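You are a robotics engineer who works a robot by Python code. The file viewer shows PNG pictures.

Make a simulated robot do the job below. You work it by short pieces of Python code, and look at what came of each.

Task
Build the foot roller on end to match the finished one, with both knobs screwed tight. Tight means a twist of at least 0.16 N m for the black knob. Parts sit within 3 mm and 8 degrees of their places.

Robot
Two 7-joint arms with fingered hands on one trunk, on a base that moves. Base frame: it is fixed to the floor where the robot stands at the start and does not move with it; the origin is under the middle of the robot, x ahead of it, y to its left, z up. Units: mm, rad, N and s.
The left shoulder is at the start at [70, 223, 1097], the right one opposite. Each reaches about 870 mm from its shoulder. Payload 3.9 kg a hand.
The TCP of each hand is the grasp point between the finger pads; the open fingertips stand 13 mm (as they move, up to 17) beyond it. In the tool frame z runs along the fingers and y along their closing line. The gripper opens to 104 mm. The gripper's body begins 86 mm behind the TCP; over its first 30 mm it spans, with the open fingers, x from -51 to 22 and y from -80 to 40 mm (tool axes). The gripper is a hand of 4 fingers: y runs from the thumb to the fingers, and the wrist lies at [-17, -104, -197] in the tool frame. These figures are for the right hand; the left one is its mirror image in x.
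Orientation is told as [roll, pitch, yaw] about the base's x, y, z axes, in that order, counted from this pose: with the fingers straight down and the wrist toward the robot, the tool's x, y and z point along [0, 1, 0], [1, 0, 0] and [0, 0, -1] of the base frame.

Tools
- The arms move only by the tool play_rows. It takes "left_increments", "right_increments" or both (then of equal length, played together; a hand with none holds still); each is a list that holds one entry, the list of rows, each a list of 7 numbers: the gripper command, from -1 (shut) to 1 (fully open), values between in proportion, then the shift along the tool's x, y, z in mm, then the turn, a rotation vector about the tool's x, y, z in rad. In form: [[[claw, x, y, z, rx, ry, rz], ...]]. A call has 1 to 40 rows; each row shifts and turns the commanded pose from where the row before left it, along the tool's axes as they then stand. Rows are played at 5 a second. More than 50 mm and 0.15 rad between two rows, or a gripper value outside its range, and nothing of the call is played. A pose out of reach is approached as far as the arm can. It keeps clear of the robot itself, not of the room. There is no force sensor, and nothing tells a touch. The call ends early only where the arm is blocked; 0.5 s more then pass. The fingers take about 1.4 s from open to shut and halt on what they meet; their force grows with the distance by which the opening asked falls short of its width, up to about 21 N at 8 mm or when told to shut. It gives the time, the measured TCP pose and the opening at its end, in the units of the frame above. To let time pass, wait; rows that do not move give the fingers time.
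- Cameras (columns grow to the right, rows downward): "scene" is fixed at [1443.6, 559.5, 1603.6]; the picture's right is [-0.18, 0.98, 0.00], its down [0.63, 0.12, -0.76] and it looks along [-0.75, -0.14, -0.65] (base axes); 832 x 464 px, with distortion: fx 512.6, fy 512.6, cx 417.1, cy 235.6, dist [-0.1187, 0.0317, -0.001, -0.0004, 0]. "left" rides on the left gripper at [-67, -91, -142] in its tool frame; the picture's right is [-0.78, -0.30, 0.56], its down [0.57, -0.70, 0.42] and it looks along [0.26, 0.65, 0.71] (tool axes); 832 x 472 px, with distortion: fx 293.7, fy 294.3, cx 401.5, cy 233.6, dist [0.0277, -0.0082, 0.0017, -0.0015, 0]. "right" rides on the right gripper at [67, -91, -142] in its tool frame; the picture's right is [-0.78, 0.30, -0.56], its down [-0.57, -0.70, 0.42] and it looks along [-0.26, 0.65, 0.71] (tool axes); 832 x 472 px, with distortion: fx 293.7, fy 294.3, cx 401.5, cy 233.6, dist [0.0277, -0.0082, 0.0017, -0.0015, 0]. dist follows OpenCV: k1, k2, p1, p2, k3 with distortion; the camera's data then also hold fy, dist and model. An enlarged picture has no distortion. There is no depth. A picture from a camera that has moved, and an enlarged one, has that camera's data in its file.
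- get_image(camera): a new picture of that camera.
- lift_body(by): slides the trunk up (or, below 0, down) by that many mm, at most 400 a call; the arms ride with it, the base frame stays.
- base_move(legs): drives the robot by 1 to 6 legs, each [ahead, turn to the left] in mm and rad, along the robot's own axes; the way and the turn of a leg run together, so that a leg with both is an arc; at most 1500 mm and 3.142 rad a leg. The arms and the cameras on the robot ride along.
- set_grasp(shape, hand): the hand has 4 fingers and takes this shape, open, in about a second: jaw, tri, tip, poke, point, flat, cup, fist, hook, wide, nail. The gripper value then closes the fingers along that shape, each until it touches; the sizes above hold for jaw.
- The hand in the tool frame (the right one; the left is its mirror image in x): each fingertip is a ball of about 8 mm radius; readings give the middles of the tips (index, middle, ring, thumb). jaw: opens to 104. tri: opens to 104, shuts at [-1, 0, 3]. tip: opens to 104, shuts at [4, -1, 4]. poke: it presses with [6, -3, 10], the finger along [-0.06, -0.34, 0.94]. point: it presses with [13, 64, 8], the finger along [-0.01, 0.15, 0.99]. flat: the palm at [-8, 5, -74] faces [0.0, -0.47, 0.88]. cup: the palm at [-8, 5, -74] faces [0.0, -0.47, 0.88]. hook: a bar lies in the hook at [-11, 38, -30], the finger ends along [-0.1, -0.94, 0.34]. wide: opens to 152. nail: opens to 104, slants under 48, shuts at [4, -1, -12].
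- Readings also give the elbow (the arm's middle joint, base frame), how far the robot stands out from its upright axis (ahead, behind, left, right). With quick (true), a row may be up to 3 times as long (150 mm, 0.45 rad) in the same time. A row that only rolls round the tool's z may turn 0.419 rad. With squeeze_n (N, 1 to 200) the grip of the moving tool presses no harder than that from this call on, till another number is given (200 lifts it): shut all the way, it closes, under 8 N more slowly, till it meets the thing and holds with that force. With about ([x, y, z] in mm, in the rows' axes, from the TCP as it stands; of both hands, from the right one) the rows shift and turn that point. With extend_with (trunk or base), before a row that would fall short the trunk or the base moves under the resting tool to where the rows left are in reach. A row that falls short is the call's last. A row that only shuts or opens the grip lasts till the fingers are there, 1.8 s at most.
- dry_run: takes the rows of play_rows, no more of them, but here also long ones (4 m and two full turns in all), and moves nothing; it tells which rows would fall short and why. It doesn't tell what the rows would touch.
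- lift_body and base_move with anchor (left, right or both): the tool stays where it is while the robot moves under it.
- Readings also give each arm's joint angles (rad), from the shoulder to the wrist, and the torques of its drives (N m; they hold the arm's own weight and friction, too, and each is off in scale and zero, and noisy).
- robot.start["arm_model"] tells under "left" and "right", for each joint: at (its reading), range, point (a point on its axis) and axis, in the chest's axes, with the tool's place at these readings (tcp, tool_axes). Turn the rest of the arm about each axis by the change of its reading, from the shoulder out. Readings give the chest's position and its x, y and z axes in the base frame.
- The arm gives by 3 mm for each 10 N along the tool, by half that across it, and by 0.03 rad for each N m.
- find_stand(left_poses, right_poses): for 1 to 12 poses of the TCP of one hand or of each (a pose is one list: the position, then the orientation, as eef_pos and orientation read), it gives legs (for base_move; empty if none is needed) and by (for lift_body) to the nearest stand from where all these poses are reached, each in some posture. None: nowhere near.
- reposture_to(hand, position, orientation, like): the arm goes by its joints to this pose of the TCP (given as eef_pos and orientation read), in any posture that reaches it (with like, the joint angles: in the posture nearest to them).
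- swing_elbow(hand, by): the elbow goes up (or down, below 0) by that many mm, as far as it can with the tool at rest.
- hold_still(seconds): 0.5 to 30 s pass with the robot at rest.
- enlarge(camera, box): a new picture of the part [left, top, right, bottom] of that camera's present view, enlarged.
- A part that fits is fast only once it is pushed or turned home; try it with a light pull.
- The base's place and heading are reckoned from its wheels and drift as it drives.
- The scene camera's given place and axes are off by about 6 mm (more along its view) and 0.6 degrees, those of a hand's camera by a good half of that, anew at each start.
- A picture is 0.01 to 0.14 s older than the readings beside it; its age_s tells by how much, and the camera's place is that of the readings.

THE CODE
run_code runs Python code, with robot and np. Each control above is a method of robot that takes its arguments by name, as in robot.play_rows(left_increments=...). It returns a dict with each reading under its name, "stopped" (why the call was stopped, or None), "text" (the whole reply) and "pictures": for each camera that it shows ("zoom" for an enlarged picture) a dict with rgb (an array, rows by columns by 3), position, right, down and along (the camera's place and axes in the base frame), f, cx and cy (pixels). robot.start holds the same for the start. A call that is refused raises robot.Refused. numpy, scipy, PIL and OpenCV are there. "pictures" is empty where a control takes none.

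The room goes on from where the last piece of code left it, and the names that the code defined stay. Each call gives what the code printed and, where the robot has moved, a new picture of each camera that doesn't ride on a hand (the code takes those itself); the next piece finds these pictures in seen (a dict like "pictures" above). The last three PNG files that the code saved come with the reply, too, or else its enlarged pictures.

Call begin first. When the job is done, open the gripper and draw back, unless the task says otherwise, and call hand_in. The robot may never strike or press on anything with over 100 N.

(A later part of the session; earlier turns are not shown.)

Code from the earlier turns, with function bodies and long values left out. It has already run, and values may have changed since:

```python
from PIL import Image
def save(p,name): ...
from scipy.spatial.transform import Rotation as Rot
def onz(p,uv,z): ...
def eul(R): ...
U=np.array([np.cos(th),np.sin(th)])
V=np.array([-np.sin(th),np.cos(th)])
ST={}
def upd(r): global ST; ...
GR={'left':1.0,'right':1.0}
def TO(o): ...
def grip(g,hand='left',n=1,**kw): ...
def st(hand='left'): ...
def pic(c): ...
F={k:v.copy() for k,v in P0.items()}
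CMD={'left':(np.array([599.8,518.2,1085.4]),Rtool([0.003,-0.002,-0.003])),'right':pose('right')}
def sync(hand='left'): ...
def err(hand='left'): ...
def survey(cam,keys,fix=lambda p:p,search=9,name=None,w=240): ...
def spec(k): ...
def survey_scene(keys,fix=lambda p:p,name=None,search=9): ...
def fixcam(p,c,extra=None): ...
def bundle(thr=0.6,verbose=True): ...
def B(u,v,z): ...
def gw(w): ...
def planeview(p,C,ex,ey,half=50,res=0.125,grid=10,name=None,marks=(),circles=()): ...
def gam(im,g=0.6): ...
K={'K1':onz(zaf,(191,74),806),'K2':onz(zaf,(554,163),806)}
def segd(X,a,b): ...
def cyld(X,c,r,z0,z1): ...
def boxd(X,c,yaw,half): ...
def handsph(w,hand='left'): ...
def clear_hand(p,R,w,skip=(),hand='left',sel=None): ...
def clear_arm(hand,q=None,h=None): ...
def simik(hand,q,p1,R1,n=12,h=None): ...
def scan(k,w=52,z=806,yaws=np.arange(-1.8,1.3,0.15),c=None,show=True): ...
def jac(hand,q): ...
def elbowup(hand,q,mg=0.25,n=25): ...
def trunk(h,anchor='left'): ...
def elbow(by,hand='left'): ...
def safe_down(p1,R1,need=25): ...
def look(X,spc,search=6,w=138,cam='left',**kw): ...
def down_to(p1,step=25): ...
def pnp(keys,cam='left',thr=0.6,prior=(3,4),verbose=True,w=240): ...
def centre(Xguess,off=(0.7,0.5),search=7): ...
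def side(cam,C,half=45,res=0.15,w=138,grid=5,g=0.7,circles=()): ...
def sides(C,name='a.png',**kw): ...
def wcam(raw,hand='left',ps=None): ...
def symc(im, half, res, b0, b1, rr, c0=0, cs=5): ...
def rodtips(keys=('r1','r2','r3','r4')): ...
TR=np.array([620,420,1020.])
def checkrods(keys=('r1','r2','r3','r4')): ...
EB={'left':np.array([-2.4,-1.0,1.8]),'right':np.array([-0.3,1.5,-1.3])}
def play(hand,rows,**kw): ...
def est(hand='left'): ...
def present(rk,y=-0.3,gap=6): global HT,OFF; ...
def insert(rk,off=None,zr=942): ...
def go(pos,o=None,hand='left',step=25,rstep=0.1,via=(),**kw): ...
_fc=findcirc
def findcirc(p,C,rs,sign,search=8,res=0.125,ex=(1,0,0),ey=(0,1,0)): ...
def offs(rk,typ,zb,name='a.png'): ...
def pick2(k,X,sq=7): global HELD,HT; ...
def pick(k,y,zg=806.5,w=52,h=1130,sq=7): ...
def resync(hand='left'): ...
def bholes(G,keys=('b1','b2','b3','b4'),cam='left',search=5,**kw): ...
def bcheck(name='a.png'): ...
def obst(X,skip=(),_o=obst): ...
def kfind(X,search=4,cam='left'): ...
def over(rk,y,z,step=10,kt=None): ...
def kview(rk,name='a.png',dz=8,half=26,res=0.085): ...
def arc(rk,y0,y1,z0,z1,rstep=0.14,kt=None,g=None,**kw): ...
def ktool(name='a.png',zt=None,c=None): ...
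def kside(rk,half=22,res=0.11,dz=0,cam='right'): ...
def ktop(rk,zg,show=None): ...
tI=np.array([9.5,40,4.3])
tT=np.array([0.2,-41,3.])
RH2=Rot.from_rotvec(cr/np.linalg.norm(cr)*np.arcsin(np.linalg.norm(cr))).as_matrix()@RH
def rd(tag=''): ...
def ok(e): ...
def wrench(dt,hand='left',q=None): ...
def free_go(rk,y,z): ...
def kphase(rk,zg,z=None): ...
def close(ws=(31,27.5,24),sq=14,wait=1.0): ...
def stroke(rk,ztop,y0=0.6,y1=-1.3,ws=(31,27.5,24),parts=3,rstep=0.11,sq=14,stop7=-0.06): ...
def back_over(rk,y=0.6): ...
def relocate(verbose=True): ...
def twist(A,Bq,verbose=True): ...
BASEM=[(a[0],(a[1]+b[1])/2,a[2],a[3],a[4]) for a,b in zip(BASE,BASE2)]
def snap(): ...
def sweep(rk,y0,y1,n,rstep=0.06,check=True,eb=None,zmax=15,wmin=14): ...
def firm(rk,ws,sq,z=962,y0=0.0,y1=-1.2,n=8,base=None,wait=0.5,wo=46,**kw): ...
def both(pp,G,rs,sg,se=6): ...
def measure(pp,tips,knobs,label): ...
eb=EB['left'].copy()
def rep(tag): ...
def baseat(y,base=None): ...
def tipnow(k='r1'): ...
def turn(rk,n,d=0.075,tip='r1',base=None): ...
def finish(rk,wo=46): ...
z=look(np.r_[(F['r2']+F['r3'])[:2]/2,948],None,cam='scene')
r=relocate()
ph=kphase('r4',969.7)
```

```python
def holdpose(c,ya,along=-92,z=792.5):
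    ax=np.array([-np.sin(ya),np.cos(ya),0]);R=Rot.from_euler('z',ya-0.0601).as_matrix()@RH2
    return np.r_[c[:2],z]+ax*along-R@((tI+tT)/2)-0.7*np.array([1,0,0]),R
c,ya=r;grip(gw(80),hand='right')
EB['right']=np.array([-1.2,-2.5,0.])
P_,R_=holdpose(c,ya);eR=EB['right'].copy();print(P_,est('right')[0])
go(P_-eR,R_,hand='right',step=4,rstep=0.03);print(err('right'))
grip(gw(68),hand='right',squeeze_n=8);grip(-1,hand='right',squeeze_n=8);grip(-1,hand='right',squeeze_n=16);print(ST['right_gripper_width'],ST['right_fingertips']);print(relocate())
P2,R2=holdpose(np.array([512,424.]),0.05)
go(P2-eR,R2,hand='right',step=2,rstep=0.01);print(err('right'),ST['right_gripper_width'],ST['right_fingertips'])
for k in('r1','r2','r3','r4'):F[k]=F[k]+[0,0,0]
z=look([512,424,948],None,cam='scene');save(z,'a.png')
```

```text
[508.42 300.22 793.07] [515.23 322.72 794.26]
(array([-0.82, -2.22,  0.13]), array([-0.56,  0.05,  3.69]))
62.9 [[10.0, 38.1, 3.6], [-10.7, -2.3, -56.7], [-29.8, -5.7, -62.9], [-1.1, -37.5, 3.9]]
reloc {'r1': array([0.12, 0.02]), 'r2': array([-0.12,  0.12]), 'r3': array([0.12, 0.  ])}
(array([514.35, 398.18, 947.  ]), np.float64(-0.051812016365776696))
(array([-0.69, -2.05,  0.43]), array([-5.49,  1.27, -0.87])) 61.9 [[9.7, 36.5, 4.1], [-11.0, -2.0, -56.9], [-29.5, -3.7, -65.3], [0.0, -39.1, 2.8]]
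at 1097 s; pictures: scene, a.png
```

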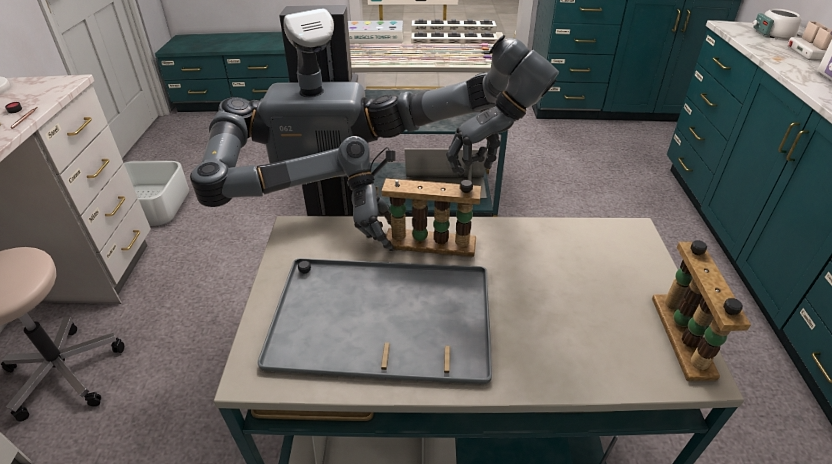

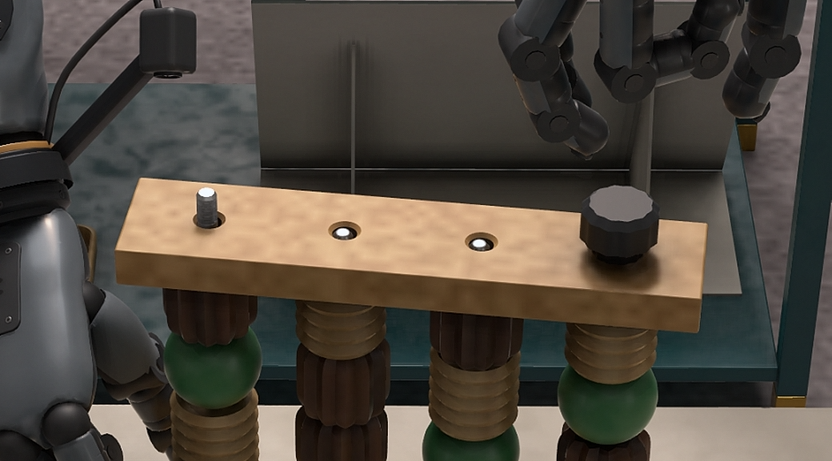

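```python
for k,g in (('r1',(206,193)),('r2',(343,232)),('r3',(480,243))):F[k]=onz(z,g,F[k][2])
grip(gw(84),hand='right');r=relocate();r=relocate();c,ya=r;print(c,ya);rc=np.r_[c[:2],0]
ax=np.array([-np.sin(ya),np.cos(ya),0])
go(CMD['right'][0]-ax*50+[0,0,25],hand='right',step=8);go(CMD['right'][0]-ax*50+[0,0,70],hand='right',step=20)
go(B(690,-150,1000),[0,-0.55,1.5],hand='right',via=[([600,60,980.],[0.3,-0.2,0.7])]);st('right')
go([600,450,1020],-0.3);go(TR);trunk(1130);resync()
X,sc,vis=kfind(K['K1'],cam='scene');print(X,sc);K['K1']=X
for zz_ in (804,806):scan('K1',w=40,z=zz_,c=K['K1'],yaws=np.arange(-1.6,1.45,0.15))
```

```text
reloc {'r1': array([-1.38, -0.23]), 'r2': array([-0.25, -0.25]), 'r3': array([-0.12, -0.62])}
reloc {'r1': array([0.12, 0.15]), 'r2': array([-0.12,  0.12]), 'r3': array([0., 0.])}
[513.15 423.41 947.  ] 0.03519637646262738
right [ 703.6  -30.3 1002.5] [-0.004, -0.546, 1.511] w 85.3 q [ 0.95  0.97 -0.04  1.73  2.   -1.41 -0.41] el [484.7, -348.2, 873.9] h 917.5
  go err [ 4.3 -2.4  1. ] [-1.05  3.45 15.  ]
  trunk err [ 3.8 -2.8 -1.7] [-1.71  4.7  11.01]
[660.3 154.3 807. ] 0.7040039300918579
K1 
K1
at 1113 s; pictures: scene, 1357_zoom.png, 1358_zoom.png, 1365_zoom.png
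```

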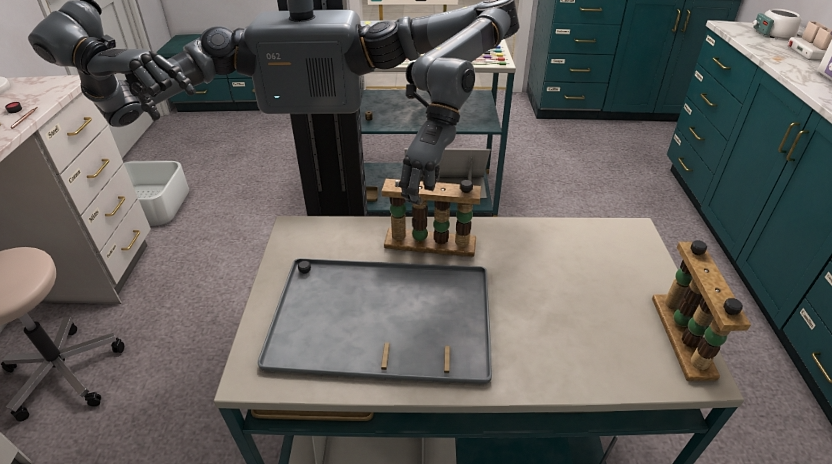

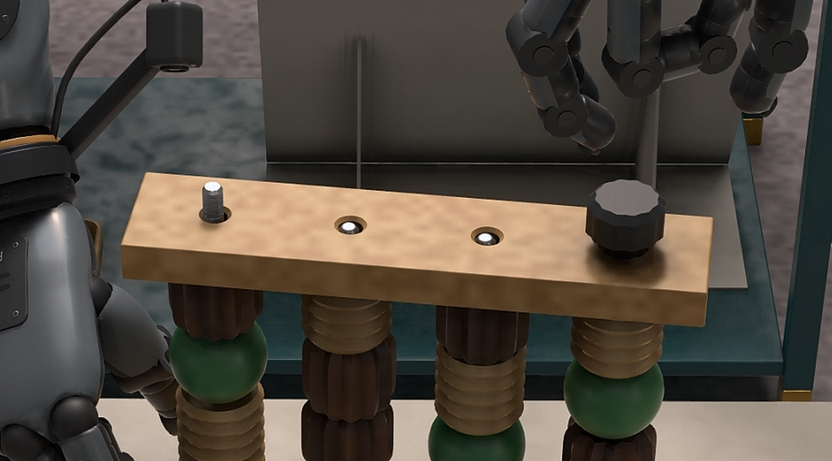

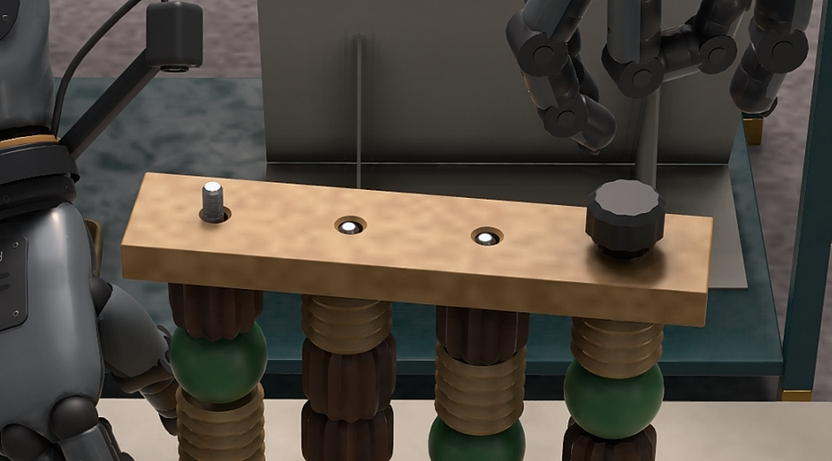

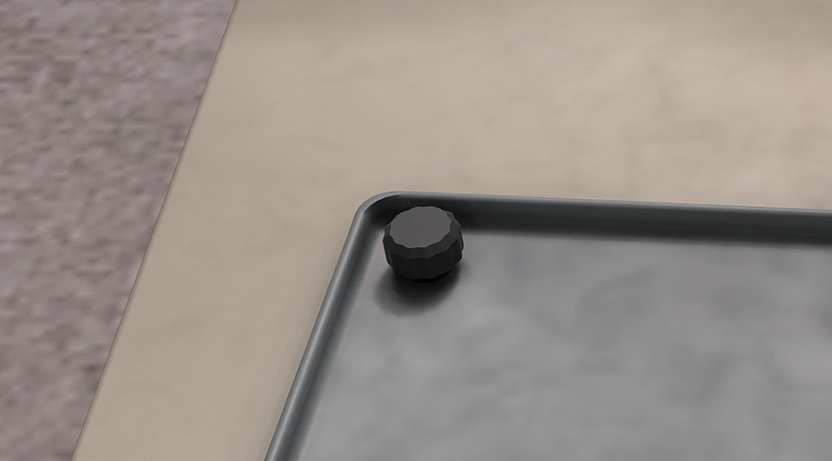

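```python
def obst(X,skip=(),_o=obst):
    d=_o(X,skip);d['kn4']=cyld(X,F['r4'],15,940,971);return d
E=err();CMD['left']=(CMD['left'][0]+0.6*(E[0]-EB['left']),Rot.from_rotvec([0,0,0.01]).as_matrix()@CMD['left'][1])
upd(robot.set_grasp(shape='tip',hand='left'));grip(gw(36),squeeze_n=7);print(ST['left_gripper_width'],ST['left_fingertips'])
y=-0.83;k='K1'
print(clear_hand(np.r_[K[k][:2],803],TO(y),36,[k],sel='b'))
go([K[k][0],K[k][1],1020],y)
if safe_down(np.r_[K[k][:2],802],TO(y))[0]<50:elbow(150)
print(safe_down(np.r_[K[k][:2],802],TO(y)))
down_to([K[k][0],K[k][1],850]);st();print(EB,err())
zl=look(K[k]-[0,0,10],None,w=240);zs=look(K[k]-[0,0,10],None,cam='scene');ims=[]
for pp in (zl,zs):
    pp=dict(pp);pp['rgb']=gam(pp['rgb'],0.7);ims.append(planeview(pp,np.r_[K[k][:2],798],[*V,0],[*U,0],42,0.14,5))
Image.fromarray(np.hstack(ims)).save('a.png')
```

```text
37.3 [[-8.7, 22.5, 3.5], [10.9, -3.0, -46.0], [30.1, -7.2, -54.3], [-0.8, -28.1, 2.0]]
(56.1756149240945, 'top')
(50.07554603753346, np.float64(5.760420216678379e-06), array([ 2.09,  0.6 , -2.46,  1.9 ,  2.34,  0.14, -0.15]))
left [662.  155.  849.2] [-0.005, 0.003, -0.828] w 37.9 q [ 2.18  0.7  -2.44  1.97  2.2   0.05 -0.01] el [400.3, 337.9, 1321.3] h 1130.2
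{'left': array([1.5 , 0.95, 0.04]), 'right': array([-1.46, -1.92,  1.11])} (array([ 1.7,  0.7, -0.8]), array([-1.17,  5.71,  2.01]))
at 1124 s; pictures: scene, a.png
```

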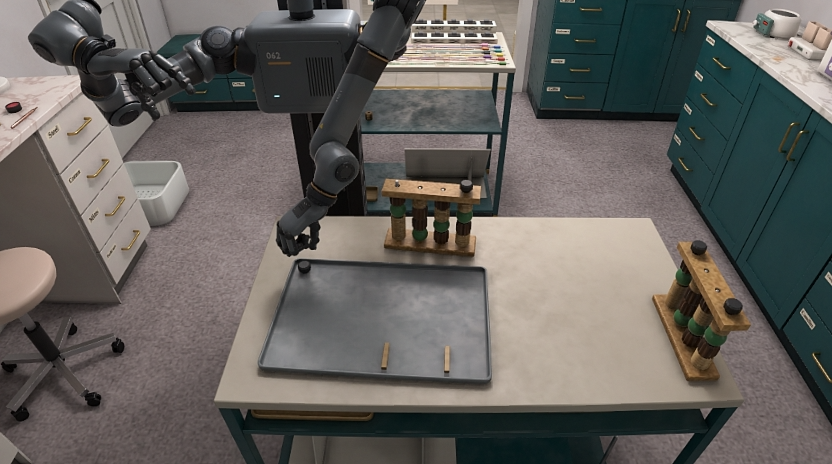

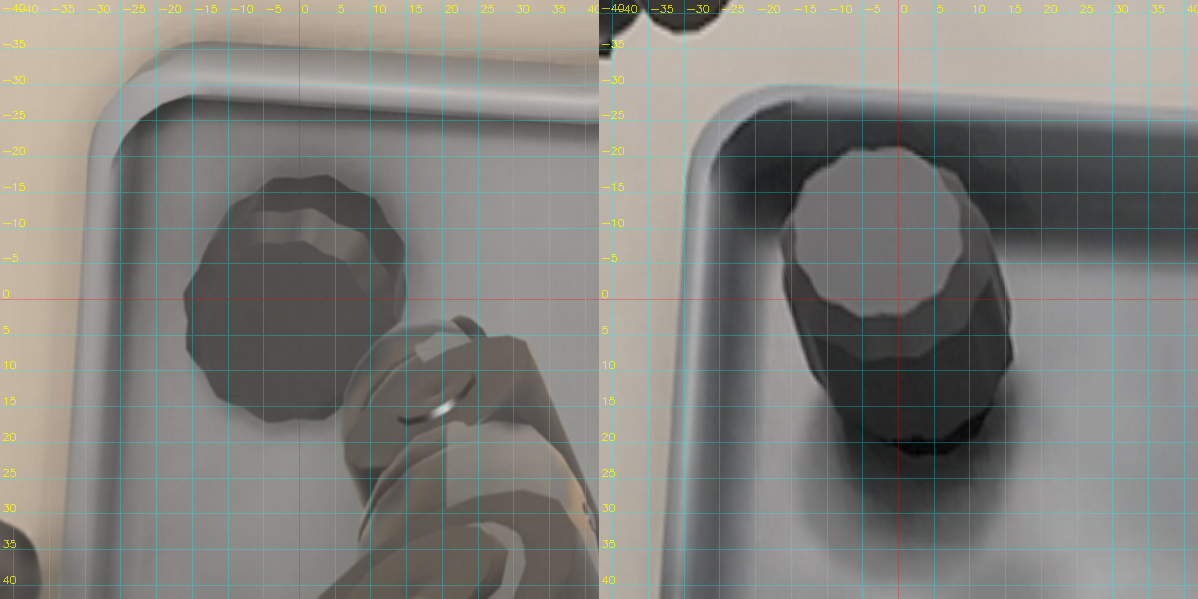

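```python
resync();y=-0.58;MID=np.array([-4.6,-2.8,0])
print(clear_hand(np.r_[K[k][:2],803],TO(y),36,[k],sel='b'))
t=K[k]-TO(y)@MID;go([t[0],t[1],830],y);print(safe_down([t[0],t[1],803],TO(y))[0],EB)
z=look(K[k],None);z2=dict(z);z2['rgb']=gam(z['rgb'],0.6)
p,R=est();tips=[p+R@np.array(ST['left_fingertips'][i]) for i in(0,3)]
a=planeview(z2,K[k],[1,0,0],[0,1,0],36,0.12,5,None,circles=[(0,0,11.8)]+[(q[0]-K[k][0],q[1]-K[k][1],8) for q in tips])
Image.fromarray(a).save('a.png')
```

```text
(59.924359394032294, 'top')
57.644560223905074 {'left': array([-0.57, -0.46, -0.14]), 'right': array([-1.46, -1.92,  1.11])}
at 1125 s; pictures: scene, a.png
```

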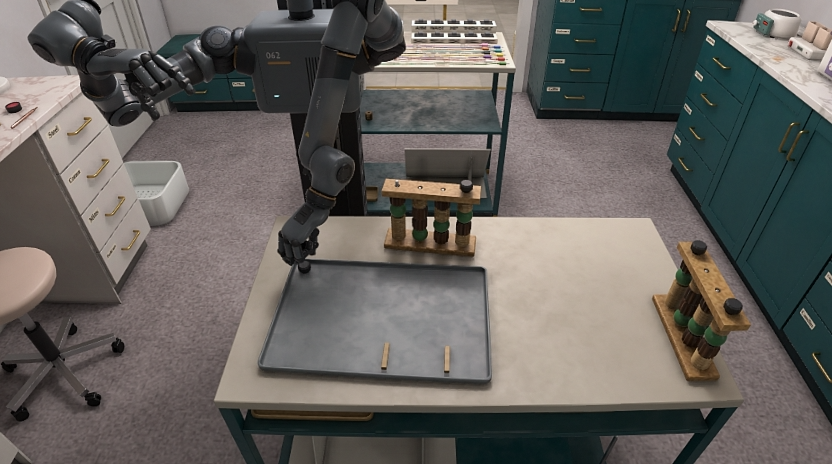

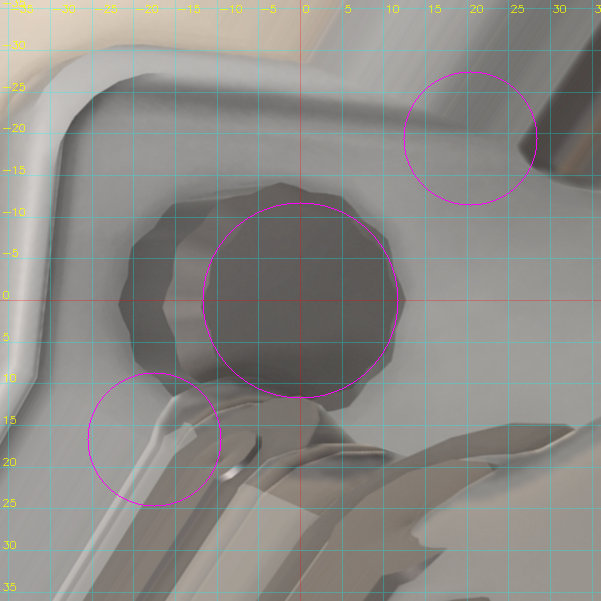

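```python
grip(gw(33));y=-0.50;MID=(np.array(ST['left_fingertips'][0])+np.array(ST['left_fingertips'][3]))/2*[1,1,0];print(MID,ST['left_fingertips'])
t=K[k]-TO(y)@MID-EB['left']+[0.2,0.4,0];go([t[0],t[1],820],y,step=5);t0=np.array(ST['left_joint torques'])
for zz_ in (811,807.5,804.5):
    go([t[0],t[1],zz_-EB['left'][2]*0],step=2);Fw=wrench(np.array(ST['left_joint torques'])-t0)[:3];print(zz_,err()[0],Fw,ST['left_fingertips'][0],ST['left_fingertips'][3])
    if Fw[2]<-4:break
a=look(K[k],None,w=200);a['rgb']=gam(a['rgb'],0.6);save(a,'a.png')
save(look(K[k],None,cam='scene'),'b.png')
```

```text
[-4.25 -0.8   0.  ] [[-8.6, 22.1, 4.1], [11.1, -4.3, -46.5], [30.1, -7.2, -54.3], [0.1, -23.7, 3.5]]
  go err [-0.57 -2.9   1.1 ] [-15.25   9.62 -14.99]
  go err [-1.47 -1.2   1.1 ] [-15.25   9.62 -14.99]
811 [-1.47 -1.2   1.1 ] [ 0.23  0.28 -0.72] [-8.5, 22.7, 4.8] [0.0, -25.5, 3.4]
  go err [-0.87 -1.2   0.4 ] [-15.25   9.62 -14.99]
807.5 [-0.87 -1.2   0.4 ] [-0.98 -0.21  0.3 ] [-8.5, 22.7, 4.8] [0.0, -25.5, 3.4]
  go err [-0.97 -1.1   1.5 ] [-15.25   9.62 -14.99]
804.5 [-0.97 -1.1   1.5 ] [-0.69  0.94  0.38] [-8.5, 22.7, 4.8] [0.0, -25.5, 3.4]
at 1130 s; pictures: scene, a.png, b.png
```

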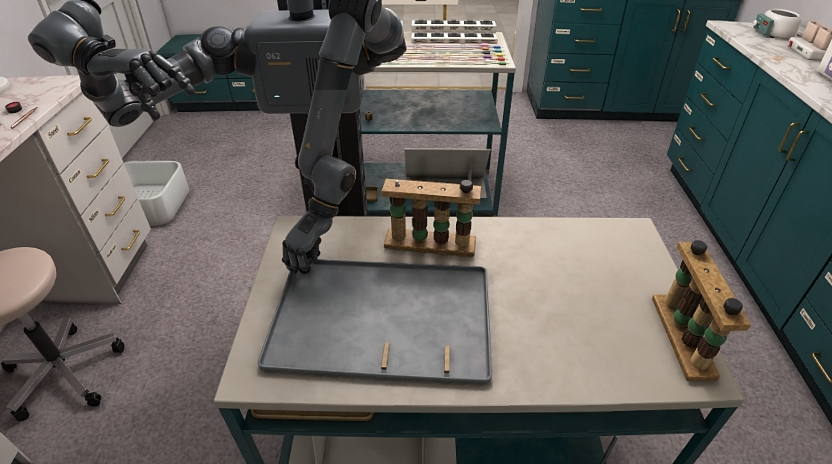

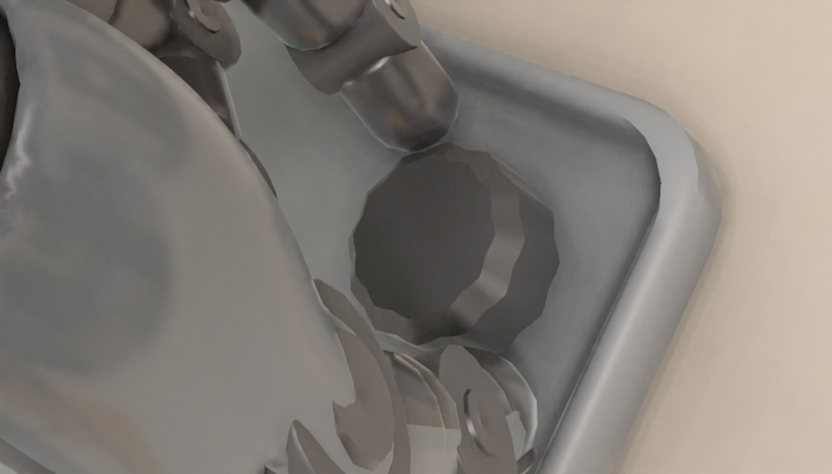

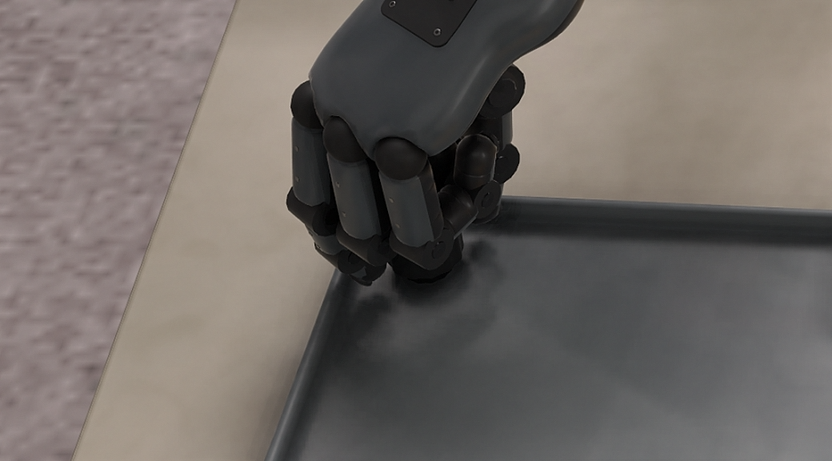

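```python
go(CMD['left'][0]-[0,0,1.5],step=2);print(wrench(np.array(ST['left_joint torques'])-t0)[:3])
grip(-1,squeeze_n=4);print(ST['left_gripper_width'],ST['left_fingertips'])
assert 22<ST['left_gripper_width']<33
p=CMD['left'][0].copy();go(p+[1,1,3],step=2);go(p+[60,50,3],step=8);print(ST['left_gripper_width'],err());go(p+[60,50,0.3],step=1.5)
grip(gw(44));go(CMD['left'][0]+[0,0,60],step=10)
upd(robot.set_grasp(shape='tri',hand='left'));grip(gw(46))
K['K1']=K['K1']+[60,50,0]
go([K[k][0],K[k][1],880],-1.2);st()
X,sc,vis=kfind(K['K1'],6,cam='scene');print(X-K['K1'],sc)
save(look(K[k],None,cam='scene'),'a.png')
```

```text
go err [-0.77 -0.7   1.5 ] [-15.25   9.62 -14.99]
[-0.08 -0.49 -0.64]
25.4 [[-7.8, 18.1, 4.1], [10.3, -3.3, -50.8], [30.3, -7.0, -58.5], [0.7, -22.1, 3.9]]
  go err [-1.27  0.   -0.  ] [-15.25   9.62 -14.99]
25.4 (array([-1.37, -2.4 ,  2.  ]), array([-6.14,  3.35,  1.  ]))
left [717.8 202.6 879. ] [-0.005, -0.002, -1.205] w 45.8 q [ 1.68  0.96 -1.77  1.55  2.38 -0.71 -0.86] el [398.8, 433.2, 1218.1] h 1129.0
[-2.   -0.62  0.  ] 0.47695982456207275
at 1143 s; pictures: scene, a.png
```

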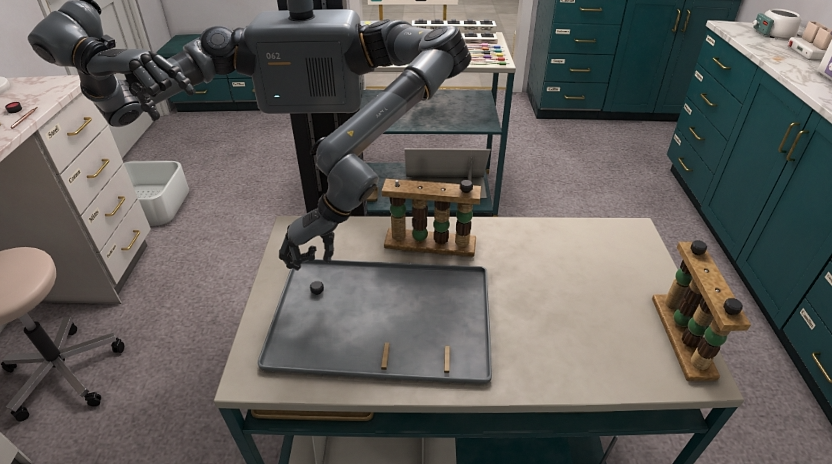

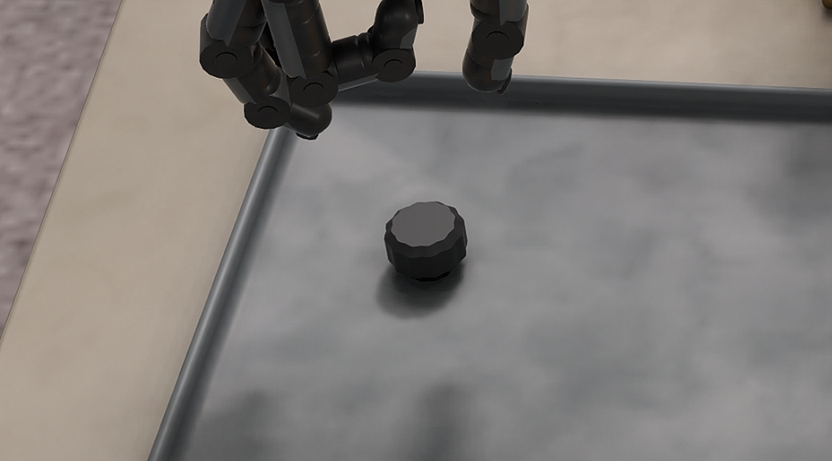

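```python
K['K1']=X;resync();y=-1.2
t=K[k]-TO(y)@np.array([1,-1.2,0]);down_to([t[0],t[1],826]);go([t[0]-EB['left'][0],t[1]-EB['left'][1],822])
p=CMD['left'][0];go([p[0],p[1],802-EB['left'][2]],step=5);print(EB,clear_arm('left'))
KT=np.array([1,-1.2,-5.0]);a=ktool(None)
grip(gw(33),squeeze_n=7);grip(-1,squeeze_n=7);print(ST['left_gripper_width'],ST['left_fingertips'])
go(CMD['left'][0]+[0,0,30],step=6);b=ktool(None);Image.fromarray(np.hstack([a,b])).save('b.png')
assert 18<ST['left_gripper_width']<28
del K['K1']
p=CMD['left'][0];go([p[0],p[1],1020]);go(TR,-0.6);trunk(890);resync();relocate()
go([F['r1'][0],F['r1'][1],1020],-0.3);over('r1',-0.3,992);over('r1',-0.3,984,4);st();print(EB,err())
kview('r1');print(ST['left_fingertips'],[l for l in ST['text'].split('\n') if 'allow' in l])
```

```text
{'left': array([ 0.71,  0.52, -0.19]), 'right': array([-1.46, -1.92,  1.11])} (68.91426836264826, 'top')
23.6 [[-8.0, 19.1, 4.0], [10.7, 18.0, 3.7], [30.0, -7.2, -57.0], [-0.2, -21.4, 3.6]]
reloc {'r1': array([0.  , 0.02]), 'r3': array([ 0.12, -0.12])}
left [515.7 344.5 985. ] [-0.007, 0.007, -0.301] w 23.7 q [ 2.46  1.94 -1.7   2.22  2.06 -1.37  0.36] el [140.1, 518.0, 1018.5] h 891.2
{'left': array([-0.7 , -0.4 ,  0.22]), 'right': array([-1.46, -1.92,  1.11])} (array([-1.27, -0.32,  0.77]), array([-4.61,  8.76, -0.98]))
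[[-8.2, 17.9, 4.7], [11.3, 16.5, 4.5], [30.4, -4.2, -64.2], [0.4, -22.4, 1.8]] ["left joints allow a turn about the tool's z of: [1.92, -2.618]"]
at 1162 s; pictures: scene, b.png, a.png
```

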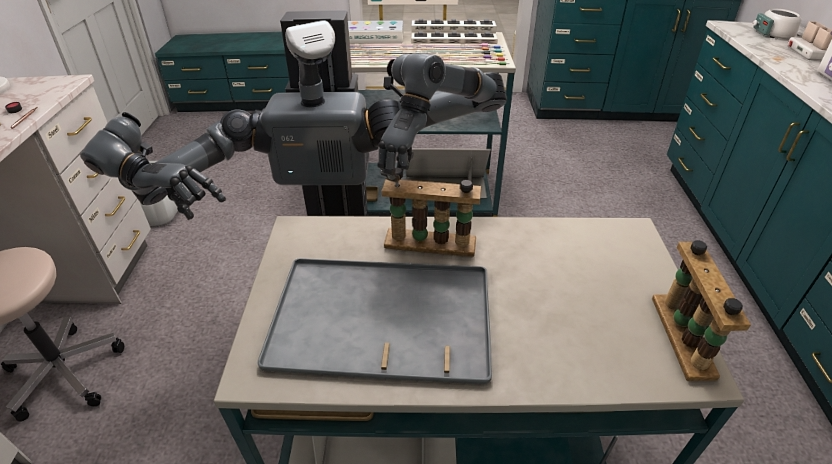

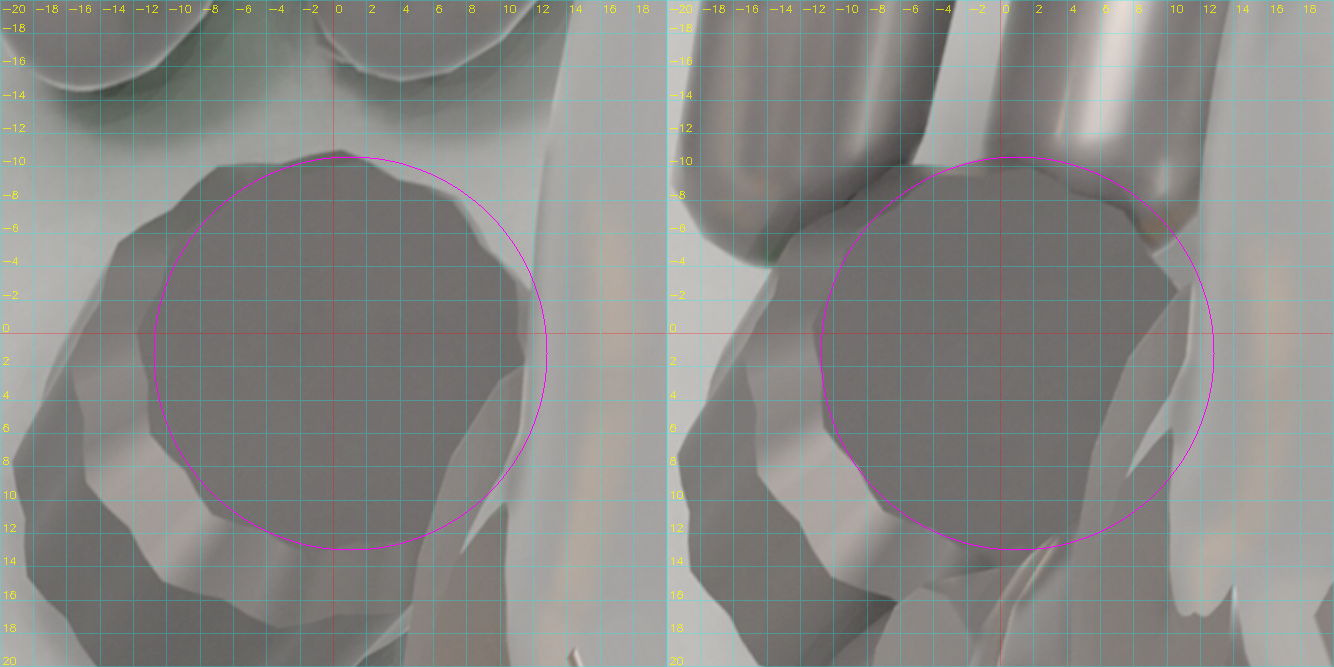

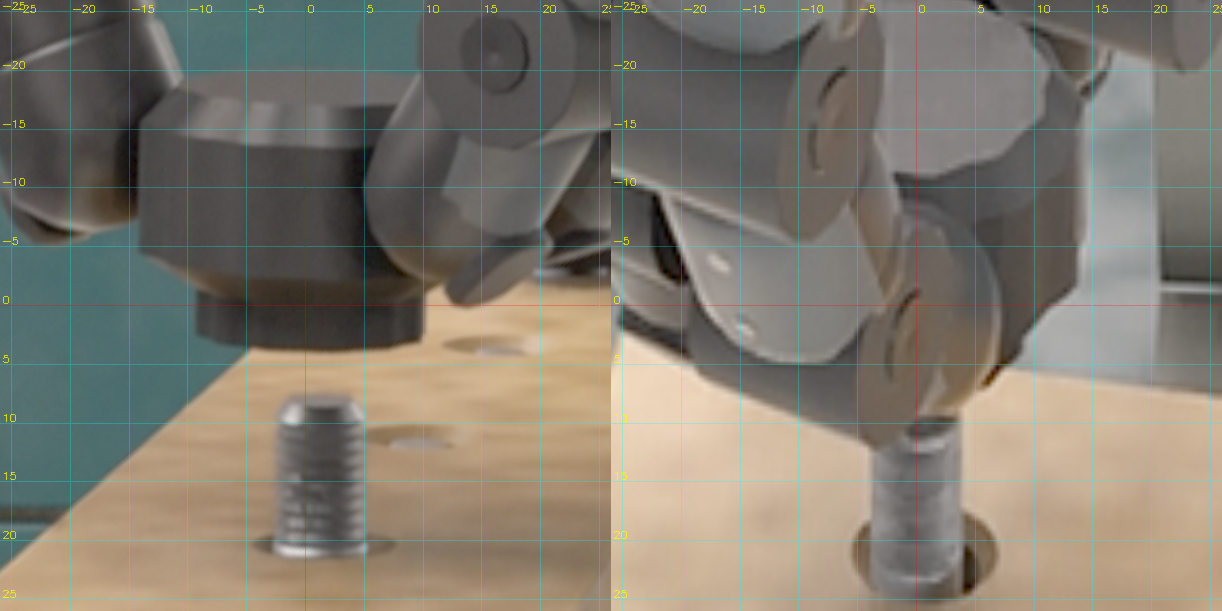

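```python
go(CMD['left'][0]+[0.7,0.75,-3],step=2);t0=np.array(ST['left_joint torques']);ims=[]
for dz in (4,3,1.5,1,1,1):
    go(CMD['left'][0]-[0,0,dz],step=1);Fw=wrench(np.array(ST['left_joint torques'])-t0)[:3];print(CMD['left'][0][2],err()[0],Fw)
    if dz>=3:ims.append(kside('r1'))
    if Fw[2]<-2.2:break
ims.append(kside('r1'));Image.fromarray(np.hstack(ims)).save('a.png')
```

```text
977.225 [-0.47 -1.07  1.67] [-0.49 -0.85 -0.57]
974.225 [-1.27  0.23  0.27] [-0.48 -0.63 -0.98]
972.725 [-0.17 -1.37 -0.23] [-2.66  1.59 -0.42]
971.725 [-0.17 -1.07  0.98] [-2.23  3.55  1.16]
970.725 [-0.17 -0.97  1.77] [-2.52  3.3  -1.  ]
969.725 [-0.17 -0.97  2.38] [-2.62  2.84 -2.63]
at 1167 s; pictures: scene, a.png
```

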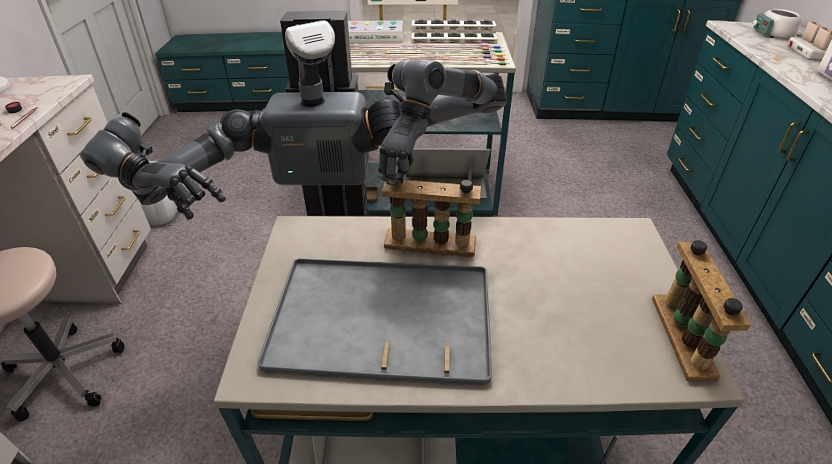

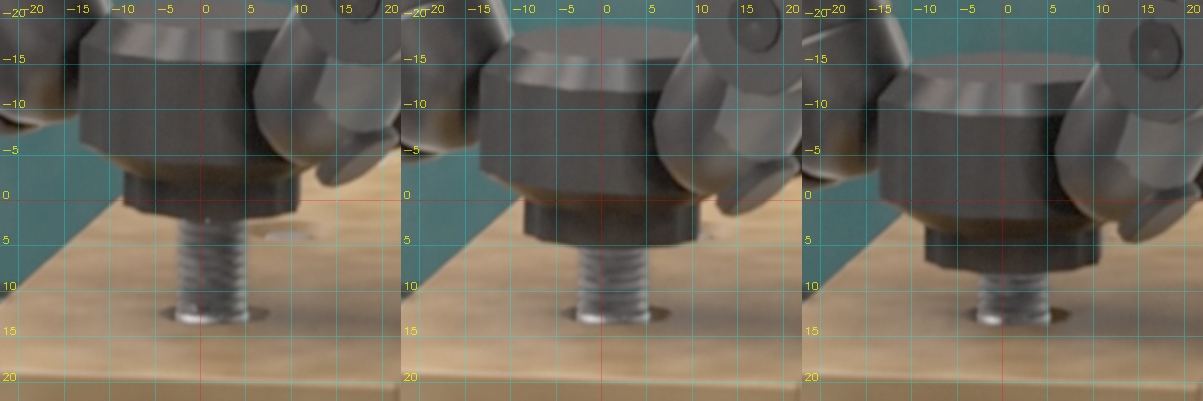

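```python
KTOPZ={'r4':969.7}
def relocate(verbose=True,se=8):
    z=look(np.r_[(F['r2']+F['r3'])[:2]/2,948],None,cam='scene');P={}
    for k in('r2','r3'):
        X,r,sc,vis=findcirc(z,F[k],*spec(k),se)
        if sc>0.8:P[k]=X
    for k,zt in KTOPZ.items():
        X,r,sc,vis=_fc(z,np.r_[F[k][:2],zt],[11.3,11.55],-1,se)
        if sc>0.6:P[k]=X
    if verbose:print('reloc',{k:(v-F[k])[:2].round(1) for k,v in P.items()})
    s={'r1':-77.7,'r2':-25.9,'r3':25.9,'r4':77.7}
    if len(P)>=2:
        A=np.array([[1,s[k]] for k in P]);x=np.linalg.lstsq(A,np.array([v[:2] for v in P.values()]),rcond=None)[0]
        a=x[1]/np.linalg.norm(x[1]);c=x[0]
        for k in s:F[k]=np.r_[c+a*s[k],F[k][2]]
        return np.r_[c,947],np.arctan2(-a[0],a[1])
KT=np.array([1.2,-1.6,-5.5])
eb=np.array([-0.5,-0.6,0.4])
for a,b in((-0.3,-0.8),(-0.8,-1.3),(-1.3,-1.8)):
    arc('r1',a,b,0,-0.1,rstep=0.1);print(b,ST['left_gripper_width'],err()[0]-eb,ST['left_joint torques'][3:])
grip(gw(44));EB['left']=eb
def run(rk,ztop,y0=0.2,y1=-1.7,sq=6,parts=3):
    global eb
    free_go(rk,y0,max(ztop-6.3,963));r=relocate(False);assert r is not None
    over(rk,y0,max(ztop-6.3,963),3);eb=EB['left'].copy();im=kside(rk,half=16,res=0.1,dz=-3)
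    grip(gw(33),squeeze_n=sq);grip(-1,squeeze_n=sq);ys=np.linspace(y0,y1,parts+1);good=True;s=''
    for a,b in zip(ys[:-1],ys[1:]):
        arc(rk,a,b,0,-(a-b)*0.2*(ztop>970),rstep=0.11);e=err()[0]-eb
        s+=f" | w{ST['left_gripper_width']} e{e.round(1)} t7 {ST['left_joint torques'][6]}"
        if e[2]>4.5 or np.linalg.norm(e[:2])>4 or ST['left_gripper_width']<18.5:good=False;break
    grip(gw(44));EB['left']=eb;print(round(ztop,1),r[0][:2],round(r[1],3),s)
    return good,im
KZ=974.7;ims=[]
for i in range(4):
    g,im=run('r1',KZ);KZ-=0.38;ims.append(im)
    if not g:break
Image.fromarray(np.hstack(ims)).save('a.png')
```

```text
-0.8 23.3 [0.25 0.09 1.98] [-5.26, -0.25, 0.17, 0.04]
-1.3 22.4 [-0.37 -0.03  1.48] [-4.37, 0.42, -0.13, 0.11]
-1.8 22.5 [ 0.04 -0.1   1.38] [-4.5, 0.42, -0.16, 0.11]
974.7 [513.13 423.47] 0.038  | w22.3 e[-1.5  0.7  0.3] t7 0.18 | w22.0 e[0.  1.4 0.6] t7 0.16 | w21.9 e[-0.3  0.1  0.9] t7 0.05
974.3 [513.13 423.37] 0.038  | w21.6 e[-0.8  1.7 -0.7] t7 0.15 | w23.2 e[-0.   1.6 -0.6] t7 0.16 | w22.1 e[0.  0.6 0.3] t7 0.19
973.9 [512.5  421.69] 0.028  | w22.0 e[-0.9  0.   0.1] t7 0.18 | w22.2 e[ 0.2  0.6 -0.8] t7 0.06 | w22.4 e[ 0.5 -0.  -0.6] t7 0.09
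973.6 [512.93 420.39] 0.032  | w22.3 e[-0.4 -2.  -0.7] t7 0.14 | w22.3 e[ 0.8 -2.3 -0.4] t7 0.11 | w22.2 e[ 0.9 -0.6  1.4] t7 0.12
at 1222 s; pictures: scene, a.png
```

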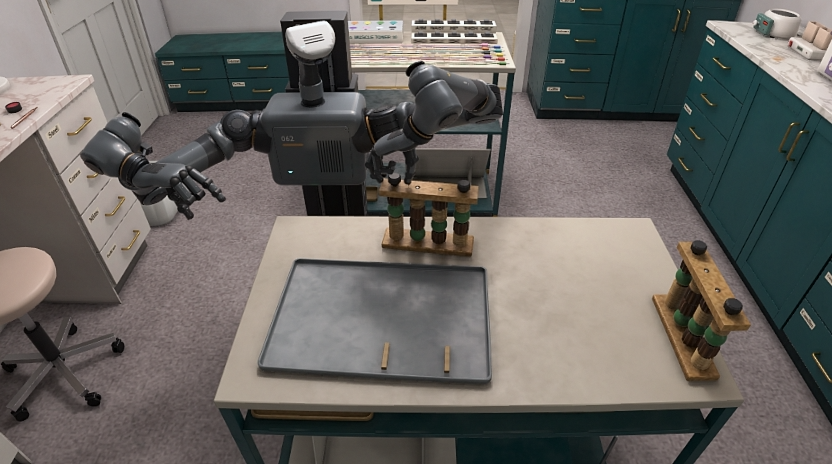

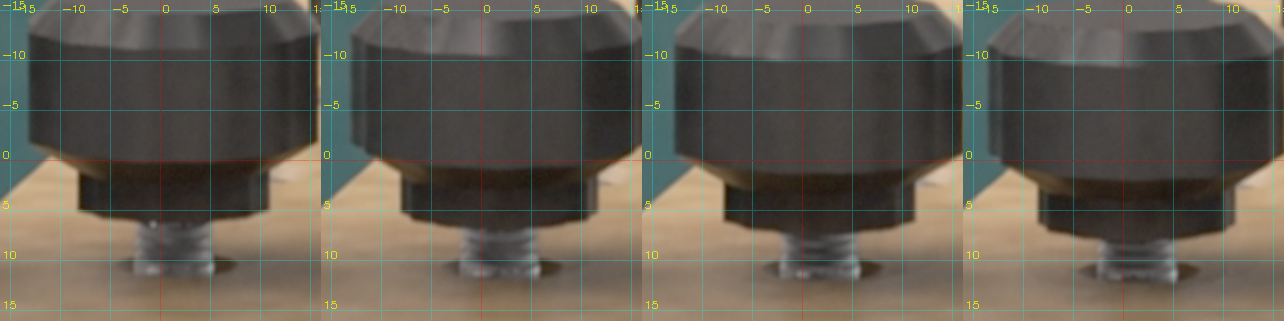

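```python
def over(rk,y,z,step=10,kt=None):
    kt=KT if kt is None else kt
    t=np.r_[F[rk][:2],0]+OB-TO(y)@np.r_[kt[:2],0]-EB['left']*[1,1,0];t[2]=z-EB['left'][2]
    go(t,y,step=step)
OB=np.array([0,1.0,0]);ims=[]
for i in range(5):
    g,im=run('r1',KZ);KZ-=0.38;ims.append(im)
    if not g:break
Image.fromarray(np.hstack(ims)).save('a.png')
```

```text
go err [-4.44 -3.    2.77] [-3.92 -0.8   4.  ]
973.2 [513.3  417.83] 0.032  | w21.5 e[-0.4  0.7  0.3] t7 0.13 | w21.5 e[-0.5  0.1  0.7] t7 0.13 | w21.8 e[0.4 0.2 0.5] t7 0.12
  go err [-4.04 -4.49  3.51] [-0.4   1.96  4.  ]
  go err [-4.1  -3.22  3.09] [-0. -0.  4.]
972.8 [513.19 417.66] 0.031  | w22.8 e[0.2 0.4 0.9] t7 0.16 | w21.3 e[ 0.5 -0.1  0.6] t7 0.17 | w22.1 e[ 0.3 -0.3  0.6] t7 0.12
  go err [-4.64 -3.46  4.2 ] [-4.9 -1.   4. ]
  go err [-5.41 -5.62  2.34] [-4.9 -1.   2. ]
972.4 [512.5  417.15] 0.024  | w22.1 e[-1.4 -0.8 -0.2] t7 0.21 | w22.0 e[0.3 0.1 0.9] t7 0.14 | w21.1 e[ 0.9 -1.5  0.6] t7 0.2
  go err [-4.87 -6.72  3.31] [-8.04 -0.64  7.  ]
  go err [-5.94 -4.65  2.85] [-6.28  0.75  6.01]
972.0 [513.15 414.58] 0.026  | w23.3 e[0.3 1.2 0.1] t7 0.11 | w22.6 e[-0.3  0.1  0.3] t7 0.13 | w22.6 e[ 0.2 -0.1  0.7] t7 0.03
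  go err [-6.09 -6.67  2.45] [-5.9   3.9   3.01]
  go err [-6.24 -7.79  5.04] [-5.9   3.9   3.01]
971.7 [511.68 414.16] 0.013  | w23.3 e[-0.3  0.2  0.6] t7 0.17 | w21.6 e[-0.3  0.4  0.8] t7 0.15 | w21.3 e[0.4 0.4 0.9] t7 0.06
at 1290 s; pictures: scene, a.png
```

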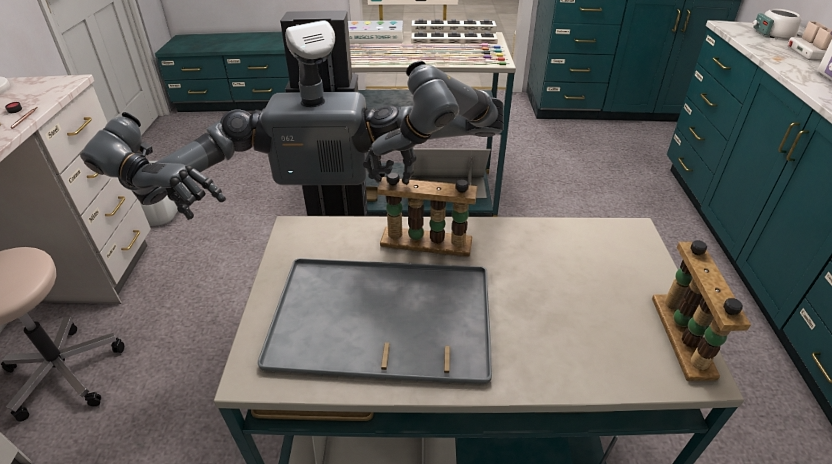

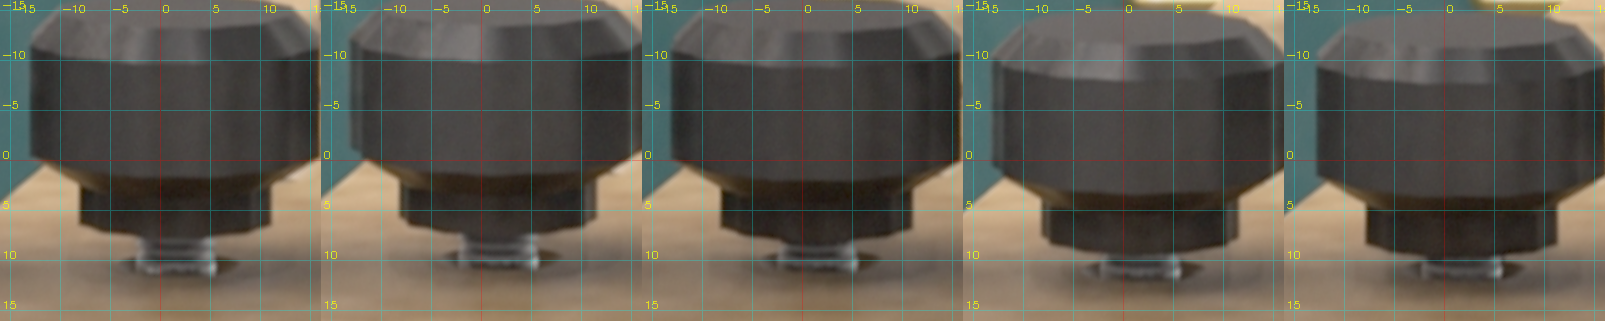

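```python
OB=np.array([0,0.5,0])
def settle():
    E=[err()[0]]
    for dz in (1,-1,1,-1):
        play('left',[[GR['left'],0,0,-dz,0,0,0]]);E.append(err()[0])
    EB['left']=np.mean(E,0);resync()
    rz=err()[1][2]
    if abs(rz)>9:CMD['left']=(CMD['left'][0],Rot.from_rotvec([0,0,(rz-4*np.sign(rz))/1000]).as_matrix()@CMD['left'][1])
def run(rk,ztop,y0=0.2,y1=-1.7,sq=6,parts=3):
    global eb
    arc(rk,eul(CMD['left'][1])[2],y0,0,0,rstep=0.145);settle();r=relocate(False);assert r is not None
    over(rk,y0,max(ztop-6.3,963),3);eb=EB['left'].copy();im=kside(rk,half=16,res=0.1,dz=-3)
    grip(gw(33),squeeze_n=sq);grip(-1,squeeze_n=sq);ys=np.linspace(y0,y1,parts+1);good=True;s=''
    for a,b in zip(ys[:-1],ys[1:]):
        arc(rk,a,b,0,-(a-b)*0.2*(ztop>970),rstep=0.11);e=err()[0]-eb
        s+=f" | w{ST['left_gripper_width']} e{e.round(1)} t7 {ST['left_joint torques'][6]}"
        if e[2]>4.5 or np.linalg.norm(e[:2])>4 or ST['left_gripper_width']<18.5 or ST['left_joint torques'][6]<-0.02:good=False;break
    grip(gw(44));EB['left']=eb;print(round(ztop,1),r[0][:2],round(r[1],3),s)
    return good,im
ims=[]
for i in range(3):
    g,im=run('r1',KZ,parts=5);KZ=max(KZ-0.38,969.7);ims.append(im)
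    r=relocate(False);ph=kphase('r1',KZ);print('   phase',ph,None if r is None else (ph[0]-np.degrees(r[1]))%30)
    if not g:break
Image.fromarray(np.hstack(ims)).save('a.png')
```

```text
971.3 [511.56 413.85] 0.012  | w21.2 e[-1.5 -0.4  0.2] t7 0.09 | w21.0 e[-0.8 -0.3  0.3] t7 0.13 | w23.7 e[-0.3 -0.5 -0.6] t7 0.03 | w23.5 e[-0.1 -0.4 -0.5] t7 0.03 | w23.3 e[ 1.4  0.2 -0. ] t7 0.09
   phase (np.float64(25.7), np.float64(0.28)) 25.106338709410178
970.9 [511.53 413.88] 0.01  | w22.9 e[-0.3  0.8 -0.1] t7 0.12 | w23.8 e[ 0.   0.5 -0.1] t7 0.16 | w23.8 e[ 0.6  0.7 -0.3] t7 0.08 | w23.8 e[ 1.2  0.9 -0.2] t7 0.02 | w23.7 e[1.6 0.2 0.4] t7 0.13
   phase (np.float64(12.0), np.float64(0.26)) 11.404902689596094
970.5 [511.53 413.85] 0.01  | w21.6 e[ 0.3 -0.1  1. ] t7 0.06 | w21.6 e[ 0.6 -0.1  1. ] t7 0.04 | w22.3 e[ 0.3 -0.1 -0.6] t7 0.17 | w22.3 e[0.8 0.  0. ] t7 0.09 | w22.2 e[ 0.1  1.  -0.2] t7 0.22
   phase (np.float64(27.0), np.float64(0.26)) 26.335139005440475
at 1337 s; pictures: scene, a.png
```

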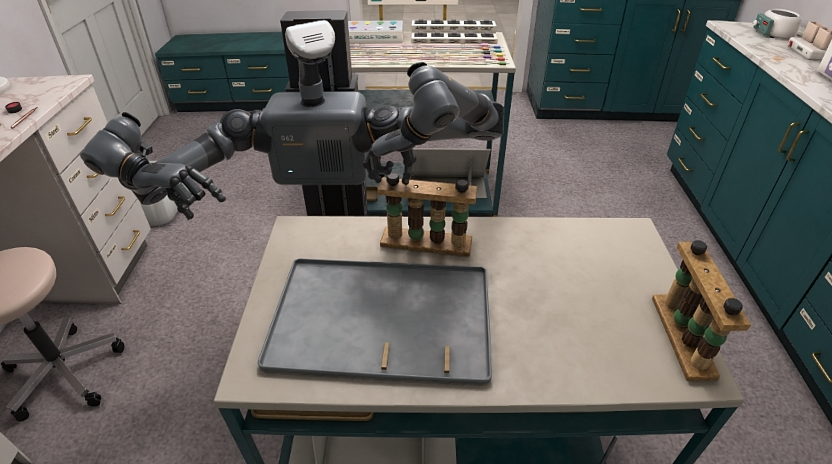

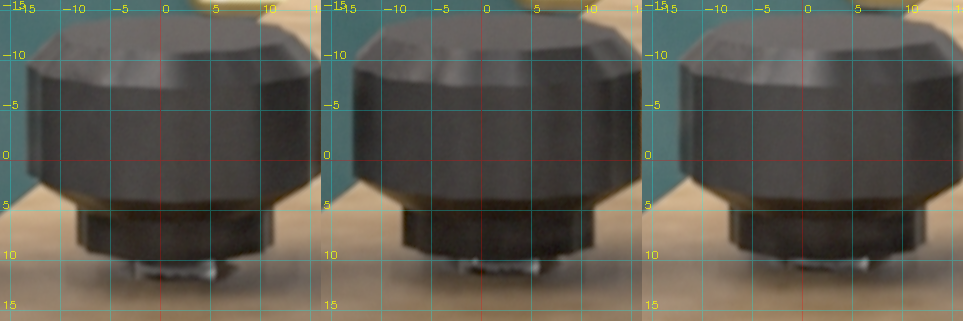

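```python
ims=[];last=26.3
for i in range(3):
    g,im=run('r1',KZ,parts=6);KZ=max(KZ-0.38,969.7);ims.append(im)
    r=relocate(False);ph=kphase('r1',KZ);rel=(ph[0]-np.degrees(r[1]))%30;print('   phase',ph,rel,(rel-last)%30,ktop('r1',KZ)[:3],r)
    if not g or abs((rel-last)%30-15)>4:break
    last=rel
Image.fromarray(np.hstack(ims)).save('a.png')
```

```text
970.1 [511.69 413.77] 0.012  | w23.0 e[-0.1  0.2  0.5] t7 0.09 | w22.9 e[ 0.  -0.4  0.2] t7 0.09 | w21.8 e[ 0.7 -0.4  0.1] t7 0.06 | w21.8 e[-1.   0.8 -0.6] t7 0.06 | w21.8 e[-0.2  1.1 -0.2] t7 0.1 | w21.8 e[1.5 0.5 1. ] t7 0.02
   phase (np.float64(5.5), np.float64(0.26)) 5.318256232874017 9.018256232874016 (np.float64(970.55), 0.09, 0.77) (array([511.09, 413.02, 947.  ]), np.float64(0.003172027131326237))
at 1352 s; pictures: scene, a.png
```

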